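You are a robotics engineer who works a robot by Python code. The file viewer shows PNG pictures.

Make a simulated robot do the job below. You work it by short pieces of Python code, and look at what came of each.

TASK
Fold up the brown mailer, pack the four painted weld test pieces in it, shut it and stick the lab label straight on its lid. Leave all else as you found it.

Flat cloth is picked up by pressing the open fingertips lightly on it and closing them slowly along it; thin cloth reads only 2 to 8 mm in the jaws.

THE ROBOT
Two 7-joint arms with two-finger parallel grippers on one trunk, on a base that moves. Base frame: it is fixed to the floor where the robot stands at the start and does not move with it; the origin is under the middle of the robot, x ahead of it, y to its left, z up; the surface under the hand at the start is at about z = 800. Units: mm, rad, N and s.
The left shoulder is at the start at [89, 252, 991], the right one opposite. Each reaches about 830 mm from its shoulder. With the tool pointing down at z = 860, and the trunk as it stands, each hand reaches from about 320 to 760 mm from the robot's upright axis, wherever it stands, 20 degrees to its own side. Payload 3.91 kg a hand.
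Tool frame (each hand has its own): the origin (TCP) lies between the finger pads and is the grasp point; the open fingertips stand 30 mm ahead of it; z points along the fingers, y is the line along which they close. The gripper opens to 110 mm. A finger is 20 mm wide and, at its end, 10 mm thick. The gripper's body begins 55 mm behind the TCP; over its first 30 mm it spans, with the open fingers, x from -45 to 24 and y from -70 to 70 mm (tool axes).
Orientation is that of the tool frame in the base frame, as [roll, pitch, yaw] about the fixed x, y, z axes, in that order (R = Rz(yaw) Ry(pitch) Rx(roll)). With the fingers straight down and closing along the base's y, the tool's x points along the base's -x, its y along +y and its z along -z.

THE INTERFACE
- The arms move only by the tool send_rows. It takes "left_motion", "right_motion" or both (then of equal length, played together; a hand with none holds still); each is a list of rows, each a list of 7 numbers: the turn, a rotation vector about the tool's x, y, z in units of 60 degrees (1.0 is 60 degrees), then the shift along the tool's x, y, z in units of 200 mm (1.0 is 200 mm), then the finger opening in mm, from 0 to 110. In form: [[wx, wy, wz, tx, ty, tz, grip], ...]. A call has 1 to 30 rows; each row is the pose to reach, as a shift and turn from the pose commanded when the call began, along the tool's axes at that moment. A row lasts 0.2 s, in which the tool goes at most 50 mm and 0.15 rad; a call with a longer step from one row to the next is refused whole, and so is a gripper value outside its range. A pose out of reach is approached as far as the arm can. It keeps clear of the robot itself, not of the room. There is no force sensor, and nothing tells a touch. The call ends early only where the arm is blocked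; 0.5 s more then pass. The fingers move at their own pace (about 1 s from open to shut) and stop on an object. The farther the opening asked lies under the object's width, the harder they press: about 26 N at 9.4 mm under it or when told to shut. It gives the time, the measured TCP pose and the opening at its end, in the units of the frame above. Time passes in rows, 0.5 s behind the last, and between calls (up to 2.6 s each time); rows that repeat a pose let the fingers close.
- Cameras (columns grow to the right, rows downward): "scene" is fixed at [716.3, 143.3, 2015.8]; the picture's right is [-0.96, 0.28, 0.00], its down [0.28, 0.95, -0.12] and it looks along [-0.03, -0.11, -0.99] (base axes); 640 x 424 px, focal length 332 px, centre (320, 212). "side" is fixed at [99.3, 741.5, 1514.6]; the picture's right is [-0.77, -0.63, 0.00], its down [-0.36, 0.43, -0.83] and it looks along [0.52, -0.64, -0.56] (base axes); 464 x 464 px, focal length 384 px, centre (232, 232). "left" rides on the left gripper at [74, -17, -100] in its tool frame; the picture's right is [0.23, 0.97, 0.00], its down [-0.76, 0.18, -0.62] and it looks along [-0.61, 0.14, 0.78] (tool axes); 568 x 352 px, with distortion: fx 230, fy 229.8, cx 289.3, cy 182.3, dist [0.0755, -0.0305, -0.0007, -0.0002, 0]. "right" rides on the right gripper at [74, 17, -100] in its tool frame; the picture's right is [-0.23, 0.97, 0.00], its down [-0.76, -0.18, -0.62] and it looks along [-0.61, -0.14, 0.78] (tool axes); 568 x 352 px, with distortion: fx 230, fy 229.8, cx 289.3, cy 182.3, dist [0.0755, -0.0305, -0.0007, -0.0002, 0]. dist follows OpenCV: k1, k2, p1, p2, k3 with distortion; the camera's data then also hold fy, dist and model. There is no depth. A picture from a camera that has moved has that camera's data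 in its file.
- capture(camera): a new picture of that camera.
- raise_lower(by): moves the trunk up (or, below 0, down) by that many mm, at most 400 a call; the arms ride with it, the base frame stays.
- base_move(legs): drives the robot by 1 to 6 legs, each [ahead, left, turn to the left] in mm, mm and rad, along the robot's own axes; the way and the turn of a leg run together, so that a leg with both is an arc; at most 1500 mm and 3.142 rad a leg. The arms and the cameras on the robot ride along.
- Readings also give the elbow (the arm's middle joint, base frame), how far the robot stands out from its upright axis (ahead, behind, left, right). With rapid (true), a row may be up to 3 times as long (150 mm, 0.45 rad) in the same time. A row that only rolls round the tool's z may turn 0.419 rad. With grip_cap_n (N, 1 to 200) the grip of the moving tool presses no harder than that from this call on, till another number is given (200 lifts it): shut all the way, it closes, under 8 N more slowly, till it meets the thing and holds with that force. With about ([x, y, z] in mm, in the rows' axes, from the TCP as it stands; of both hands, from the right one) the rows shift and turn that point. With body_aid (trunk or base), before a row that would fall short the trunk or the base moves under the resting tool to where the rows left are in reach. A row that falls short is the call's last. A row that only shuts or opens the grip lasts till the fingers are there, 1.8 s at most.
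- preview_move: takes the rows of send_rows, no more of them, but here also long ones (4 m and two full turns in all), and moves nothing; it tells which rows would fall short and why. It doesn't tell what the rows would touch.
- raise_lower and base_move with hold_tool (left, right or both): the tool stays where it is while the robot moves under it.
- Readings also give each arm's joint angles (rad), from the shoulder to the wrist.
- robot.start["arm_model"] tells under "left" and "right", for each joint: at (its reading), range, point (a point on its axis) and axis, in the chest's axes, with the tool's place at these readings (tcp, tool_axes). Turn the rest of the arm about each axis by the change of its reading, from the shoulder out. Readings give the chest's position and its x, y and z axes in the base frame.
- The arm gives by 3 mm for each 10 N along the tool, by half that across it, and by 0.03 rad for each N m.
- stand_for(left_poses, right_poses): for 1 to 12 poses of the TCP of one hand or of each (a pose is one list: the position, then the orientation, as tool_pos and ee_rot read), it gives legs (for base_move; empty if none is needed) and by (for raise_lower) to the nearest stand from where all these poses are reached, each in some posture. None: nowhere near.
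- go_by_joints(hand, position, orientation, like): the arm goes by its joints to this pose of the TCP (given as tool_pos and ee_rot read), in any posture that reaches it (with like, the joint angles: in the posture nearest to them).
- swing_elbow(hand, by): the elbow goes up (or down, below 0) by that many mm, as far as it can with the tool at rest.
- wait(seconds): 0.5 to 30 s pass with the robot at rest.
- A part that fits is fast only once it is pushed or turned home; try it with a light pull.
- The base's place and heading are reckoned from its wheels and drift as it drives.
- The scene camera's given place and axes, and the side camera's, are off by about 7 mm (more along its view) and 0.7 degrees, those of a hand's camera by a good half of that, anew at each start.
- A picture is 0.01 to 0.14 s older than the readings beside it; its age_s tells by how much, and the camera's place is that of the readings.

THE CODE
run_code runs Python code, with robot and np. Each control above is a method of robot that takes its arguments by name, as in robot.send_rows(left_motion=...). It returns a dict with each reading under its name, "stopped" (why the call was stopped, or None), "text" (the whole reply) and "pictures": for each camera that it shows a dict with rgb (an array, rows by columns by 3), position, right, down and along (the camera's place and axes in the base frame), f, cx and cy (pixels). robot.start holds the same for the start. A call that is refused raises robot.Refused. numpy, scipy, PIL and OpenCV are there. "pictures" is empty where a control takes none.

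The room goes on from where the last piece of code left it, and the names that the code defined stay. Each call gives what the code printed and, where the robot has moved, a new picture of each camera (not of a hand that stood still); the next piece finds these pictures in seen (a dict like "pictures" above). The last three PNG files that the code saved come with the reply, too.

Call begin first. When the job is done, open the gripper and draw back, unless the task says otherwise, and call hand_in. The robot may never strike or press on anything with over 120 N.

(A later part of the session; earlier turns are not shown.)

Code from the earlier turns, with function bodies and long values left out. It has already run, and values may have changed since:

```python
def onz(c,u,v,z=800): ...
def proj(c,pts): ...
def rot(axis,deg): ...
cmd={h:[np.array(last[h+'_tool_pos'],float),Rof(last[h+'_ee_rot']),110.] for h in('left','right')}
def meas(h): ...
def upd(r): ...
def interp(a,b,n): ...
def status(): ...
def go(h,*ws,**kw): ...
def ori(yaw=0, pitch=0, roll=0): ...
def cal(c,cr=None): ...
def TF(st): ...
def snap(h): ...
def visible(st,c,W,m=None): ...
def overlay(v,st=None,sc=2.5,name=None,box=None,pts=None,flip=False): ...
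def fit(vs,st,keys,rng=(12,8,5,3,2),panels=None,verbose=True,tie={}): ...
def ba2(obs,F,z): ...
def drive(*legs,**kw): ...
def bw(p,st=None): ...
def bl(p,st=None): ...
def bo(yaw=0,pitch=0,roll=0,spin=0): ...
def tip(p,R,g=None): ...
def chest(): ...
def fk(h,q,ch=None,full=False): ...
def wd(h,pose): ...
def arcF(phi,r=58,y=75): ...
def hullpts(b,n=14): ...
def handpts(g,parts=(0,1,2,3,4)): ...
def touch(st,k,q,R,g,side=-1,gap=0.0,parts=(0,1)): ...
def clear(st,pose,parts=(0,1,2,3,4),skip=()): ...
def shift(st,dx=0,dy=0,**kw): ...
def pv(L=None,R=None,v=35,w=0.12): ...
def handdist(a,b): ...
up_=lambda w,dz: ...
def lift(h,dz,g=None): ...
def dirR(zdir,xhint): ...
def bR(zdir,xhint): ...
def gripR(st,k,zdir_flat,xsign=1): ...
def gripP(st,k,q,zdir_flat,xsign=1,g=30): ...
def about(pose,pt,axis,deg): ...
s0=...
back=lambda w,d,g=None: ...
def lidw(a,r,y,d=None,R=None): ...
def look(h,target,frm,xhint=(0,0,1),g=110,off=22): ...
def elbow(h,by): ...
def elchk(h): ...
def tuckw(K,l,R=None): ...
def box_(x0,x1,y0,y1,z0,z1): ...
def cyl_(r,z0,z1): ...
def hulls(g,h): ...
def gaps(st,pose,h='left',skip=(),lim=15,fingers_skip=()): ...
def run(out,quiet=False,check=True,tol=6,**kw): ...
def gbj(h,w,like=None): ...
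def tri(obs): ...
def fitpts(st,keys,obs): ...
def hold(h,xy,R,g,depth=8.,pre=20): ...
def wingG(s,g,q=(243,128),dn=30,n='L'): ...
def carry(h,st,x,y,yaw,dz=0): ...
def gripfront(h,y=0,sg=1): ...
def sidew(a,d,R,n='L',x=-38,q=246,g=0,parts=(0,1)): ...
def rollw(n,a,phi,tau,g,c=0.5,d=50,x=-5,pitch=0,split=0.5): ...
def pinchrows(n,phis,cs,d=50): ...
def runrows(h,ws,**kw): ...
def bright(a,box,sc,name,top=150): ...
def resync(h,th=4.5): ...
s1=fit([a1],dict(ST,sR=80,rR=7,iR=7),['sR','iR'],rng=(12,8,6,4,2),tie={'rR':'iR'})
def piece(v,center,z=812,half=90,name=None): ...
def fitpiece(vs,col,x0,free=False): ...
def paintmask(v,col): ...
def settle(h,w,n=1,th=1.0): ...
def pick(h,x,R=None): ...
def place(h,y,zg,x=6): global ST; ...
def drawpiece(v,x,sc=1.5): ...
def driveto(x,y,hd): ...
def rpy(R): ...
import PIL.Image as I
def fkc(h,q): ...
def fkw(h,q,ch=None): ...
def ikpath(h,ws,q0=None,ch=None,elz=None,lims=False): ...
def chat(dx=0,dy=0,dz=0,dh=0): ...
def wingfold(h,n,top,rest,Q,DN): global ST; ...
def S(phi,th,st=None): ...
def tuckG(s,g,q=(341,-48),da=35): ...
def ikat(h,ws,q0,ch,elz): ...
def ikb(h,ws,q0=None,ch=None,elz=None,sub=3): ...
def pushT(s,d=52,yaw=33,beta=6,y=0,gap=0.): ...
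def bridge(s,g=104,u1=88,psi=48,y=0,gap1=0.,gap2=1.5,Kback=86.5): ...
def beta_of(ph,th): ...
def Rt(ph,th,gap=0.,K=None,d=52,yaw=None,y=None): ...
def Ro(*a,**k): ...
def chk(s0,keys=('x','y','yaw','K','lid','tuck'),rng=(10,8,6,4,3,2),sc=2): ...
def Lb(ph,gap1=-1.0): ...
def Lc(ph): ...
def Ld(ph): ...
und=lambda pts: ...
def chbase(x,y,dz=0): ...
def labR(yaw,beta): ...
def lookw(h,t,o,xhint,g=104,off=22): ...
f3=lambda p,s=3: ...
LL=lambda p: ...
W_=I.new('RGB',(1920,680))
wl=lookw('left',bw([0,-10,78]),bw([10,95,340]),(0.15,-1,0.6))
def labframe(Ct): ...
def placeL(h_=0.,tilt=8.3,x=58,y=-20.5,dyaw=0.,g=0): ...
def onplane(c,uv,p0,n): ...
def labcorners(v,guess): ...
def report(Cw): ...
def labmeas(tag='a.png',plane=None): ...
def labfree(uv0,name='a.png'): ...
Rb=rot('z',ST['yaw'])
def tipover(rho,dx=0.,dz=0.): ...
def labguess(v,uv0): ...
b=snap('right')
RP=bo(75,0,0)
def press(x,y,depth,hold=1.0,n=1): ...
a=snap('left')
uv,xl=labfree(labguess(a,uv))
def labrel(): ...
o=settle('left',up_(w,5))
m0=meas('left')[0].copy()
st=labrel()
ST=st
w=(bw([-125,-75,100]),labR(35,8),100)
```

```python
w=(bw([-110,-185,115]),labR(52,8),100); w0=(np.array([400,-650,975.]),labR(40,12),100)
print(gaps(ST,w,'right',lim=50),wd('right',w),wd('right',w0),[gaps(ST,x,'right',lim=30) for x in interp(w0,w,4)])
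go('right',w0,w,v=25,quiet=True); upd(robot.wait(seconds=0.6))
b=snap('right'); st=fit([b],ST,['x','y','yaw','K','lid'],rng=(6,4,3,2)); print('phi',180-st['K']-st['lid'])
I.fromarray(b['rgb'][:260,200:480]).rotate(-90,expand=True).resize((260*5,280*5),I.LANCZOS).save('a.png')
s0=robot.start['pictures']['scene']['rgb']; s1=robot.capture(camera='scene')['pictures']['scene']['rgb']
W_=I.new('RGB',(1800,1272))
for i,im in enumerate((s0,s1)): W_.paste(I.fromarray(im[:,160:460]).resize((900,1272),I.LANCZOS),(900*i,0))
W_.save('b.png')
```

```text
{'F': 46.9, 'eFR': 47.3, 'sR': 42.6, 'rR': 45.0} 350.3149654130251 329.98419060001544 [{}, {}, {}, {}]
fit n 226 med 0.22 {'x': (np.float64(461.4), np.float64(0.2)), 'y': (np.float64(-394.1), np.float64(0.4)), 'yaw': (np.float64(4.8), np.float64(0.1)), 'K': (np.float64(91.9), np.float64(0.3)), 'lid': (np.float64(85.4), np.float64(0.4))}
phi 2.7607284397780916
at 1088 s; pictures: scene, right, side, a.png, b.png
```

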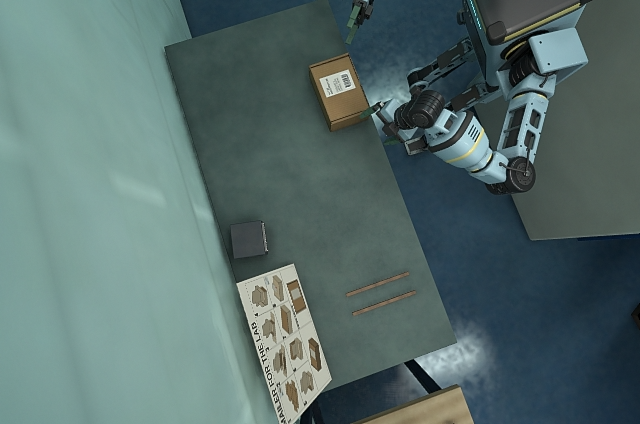

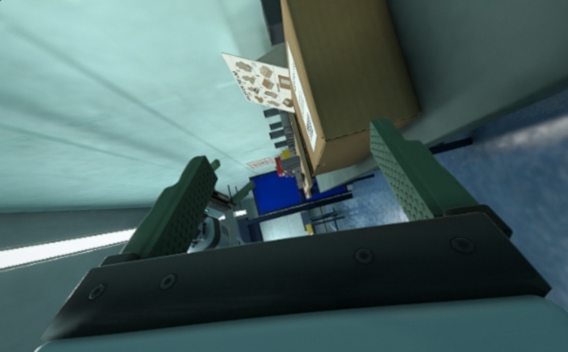

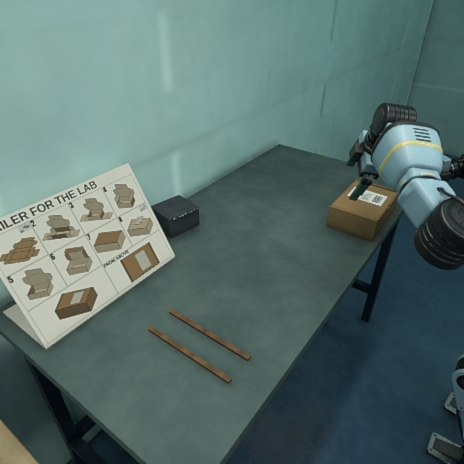

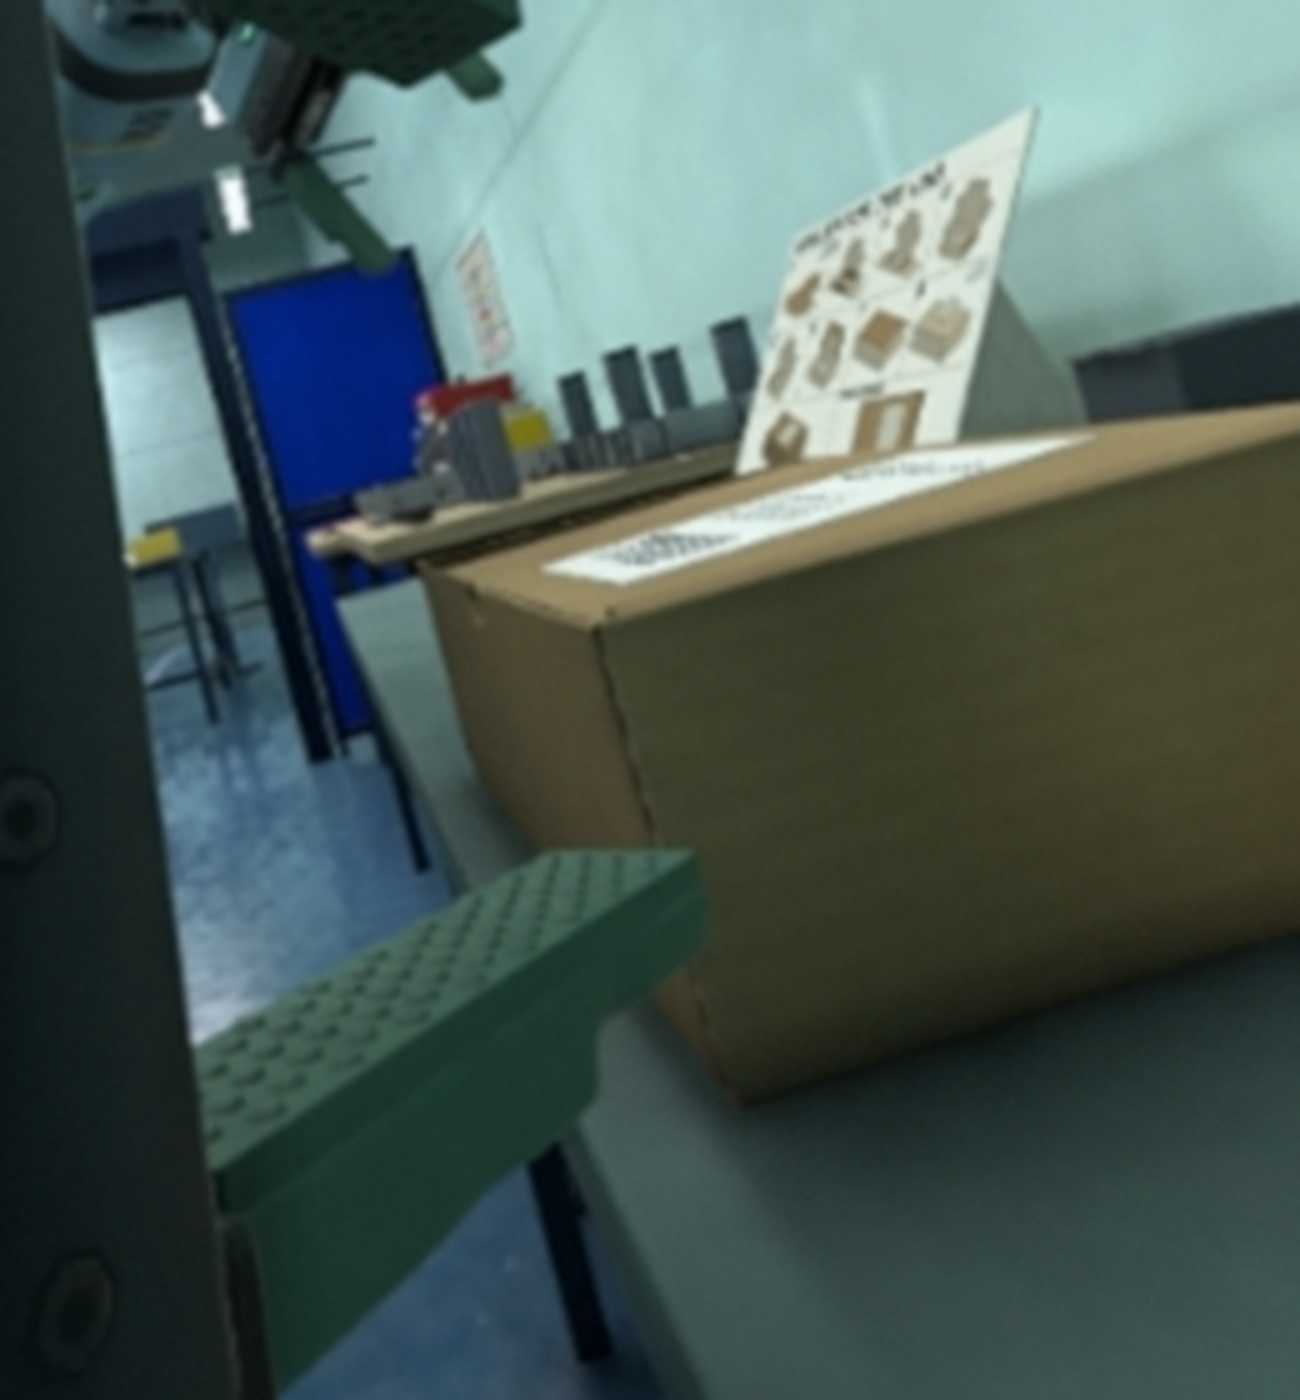

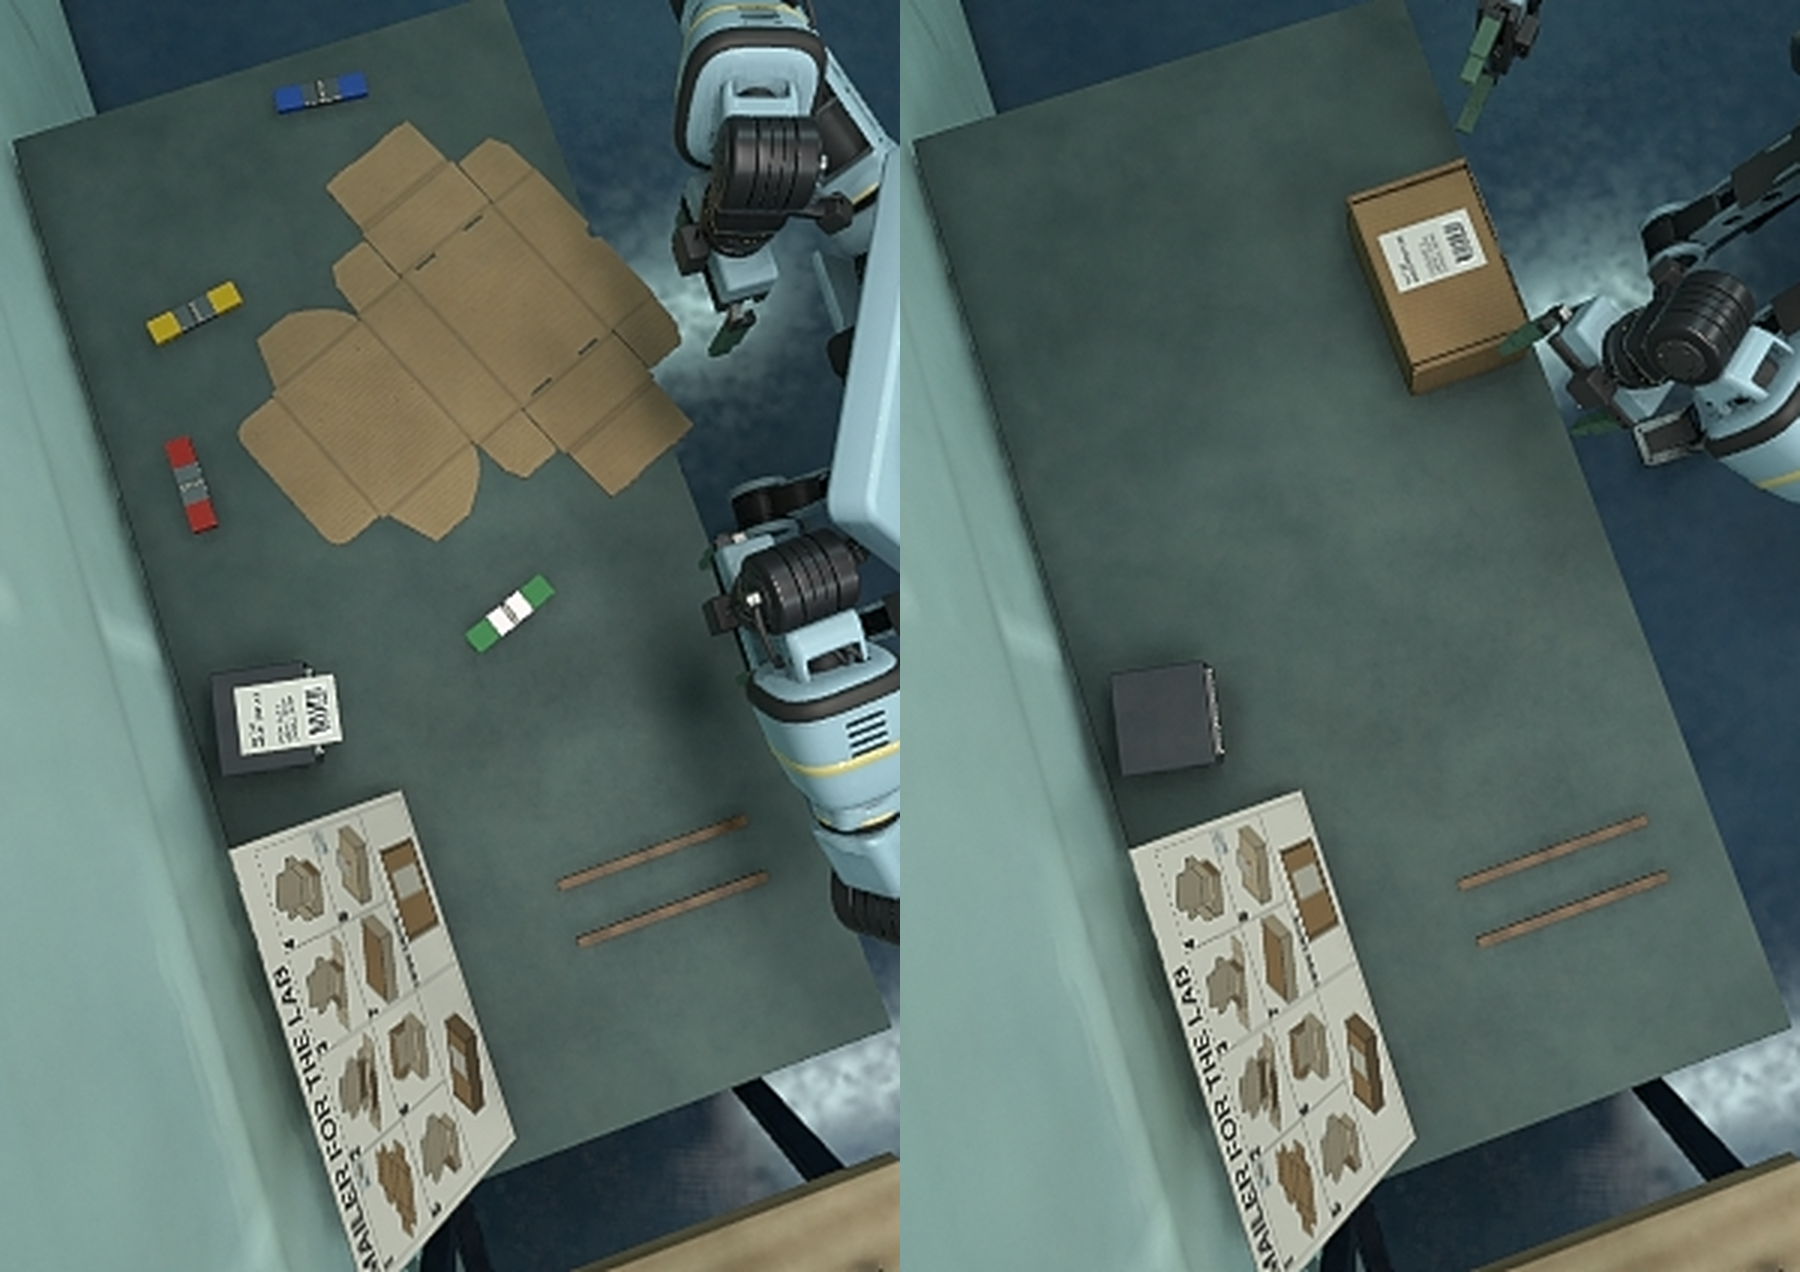

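```python
c=cal(b)
# rotated crop -> raw pixels
raw=lambda X,Y:(200+(Y+.5)/5-.5, 259-((X+.5)/5-.5))
for nm,xy,px in (('front-left',(-55,17),(541,569)),('front-right',(-55,-59),(625,585)),('back-right',(59,-59),(1096,436))):
    zs=np.arange(65,95,.1); P=np.array([bw([*xy,z]) for z in zs]); d=np.linalg.norm(proj(c,P)-raw(*px),axis=1); print(nm,'z',zs[d.argmin()].round(1),'miss px',d.min().round(1))
go('right',w0,([420,-720,1010],labR(10,20),110),v=25,quiet=True)
go('left',([370,-80,1090],None,110),v=25,quiet=True)
upd(robot.wait(seconds=5)); status()
s1=robot.capture(camera='scene')['pictures']['scene']['rgb']; s2=robot.capture(camera='side')['pictures']['side']['rgb']
W_=I.new('RGB',(1600,800)); W_.paste(I.fromarray(s1[40:140,290:390]).resize((800,800),I.LANCZOS),(0,0)); W_.paste(I.fromarray(s2[160:260,315:415]).resize((800,800),I.LANCZOS),(800,0)); W_.save('a.png')
```

```text
front-left z 74.4 miss px 0.2
front-right z 73.9 miss px 1.1
back-right z 77.9 miss px 0.3
 left: p=[ 366.4  -82.4 1089.1] err=[-3.6 -2.4 -0.9] rerr=[ 0.  -0.3 -0.1] gap=109.8 q=[2.08, 1.321, -1.168, 2.03, -1.473, 1.489, -1.754] el=[65.2, 130.2, 1139.6]
 right: p=[ 420.3 -717.4 1008.6] err=[ 0.3  2.6 -1.4] rerr=[ 0.1 -0.1 -0.2] gap=110.2 q=[2.005, 1.307, -1.707, 2.365, 0.206, -0.895, -0.126] el=[71.8, -1002.0, 1115.2]
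at 1096 s; pictures: scene, right, left, side, a.png
```

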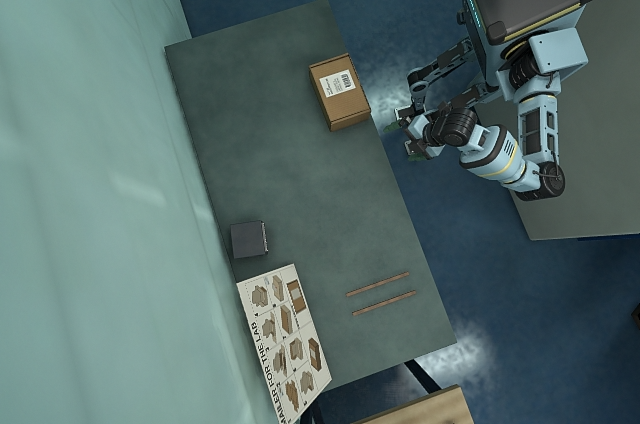

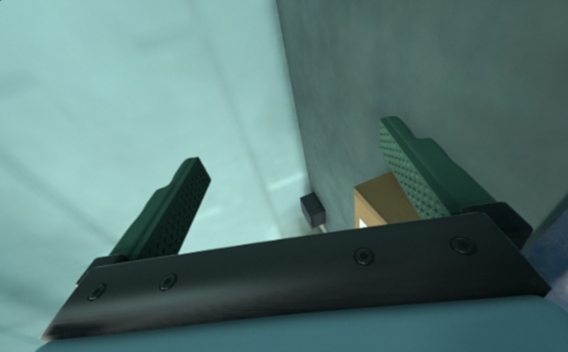

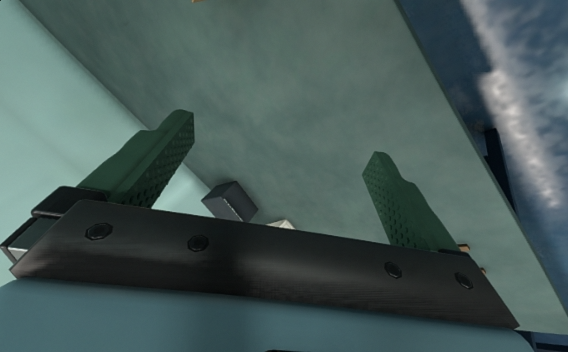

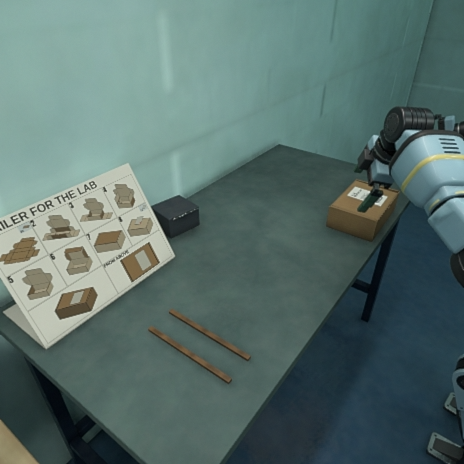

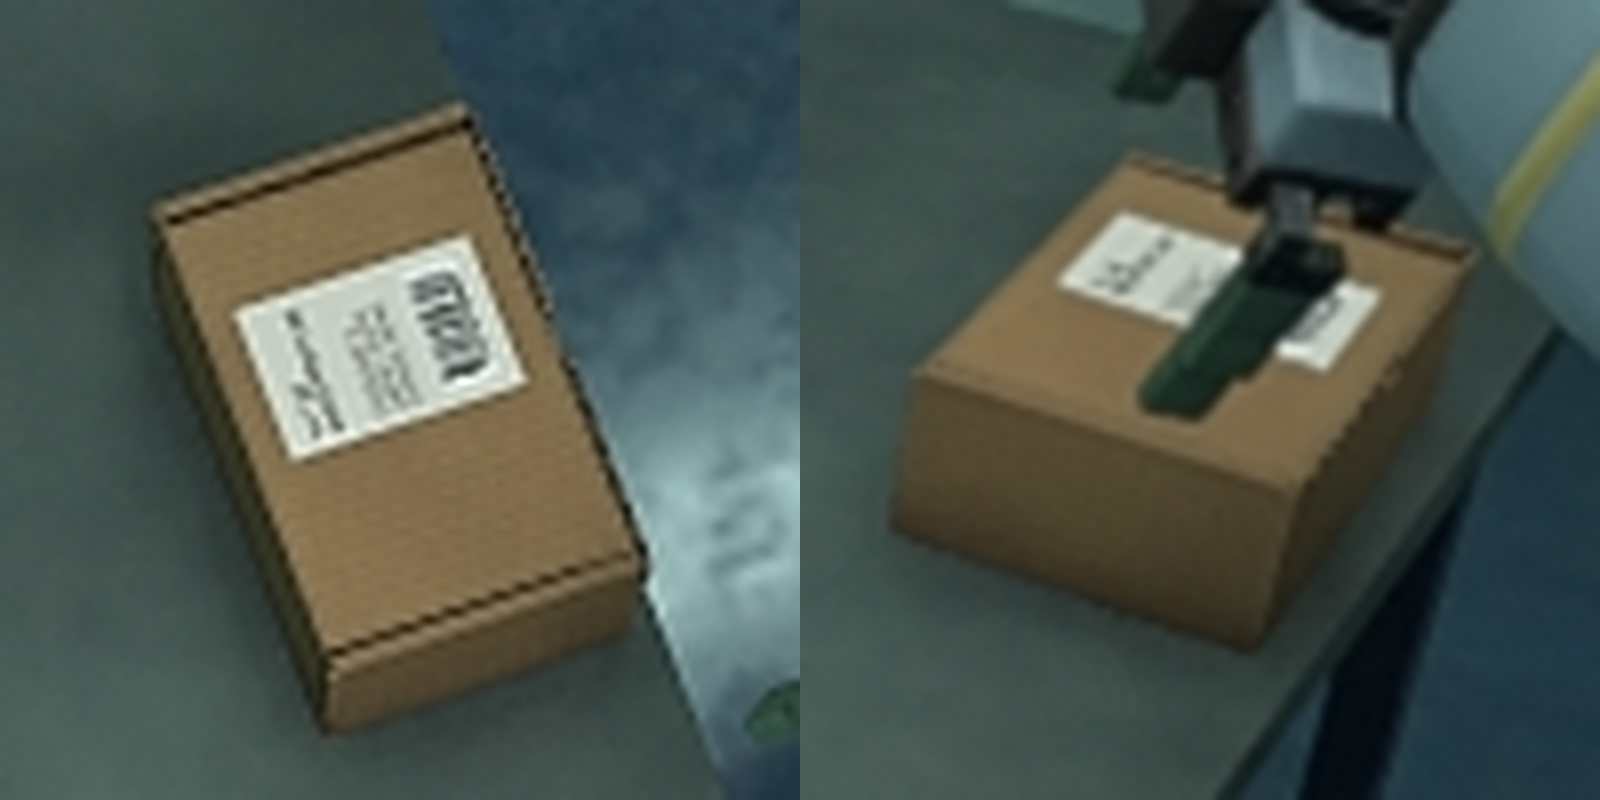

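Request:
hand_in()

```text
Handed in.
```

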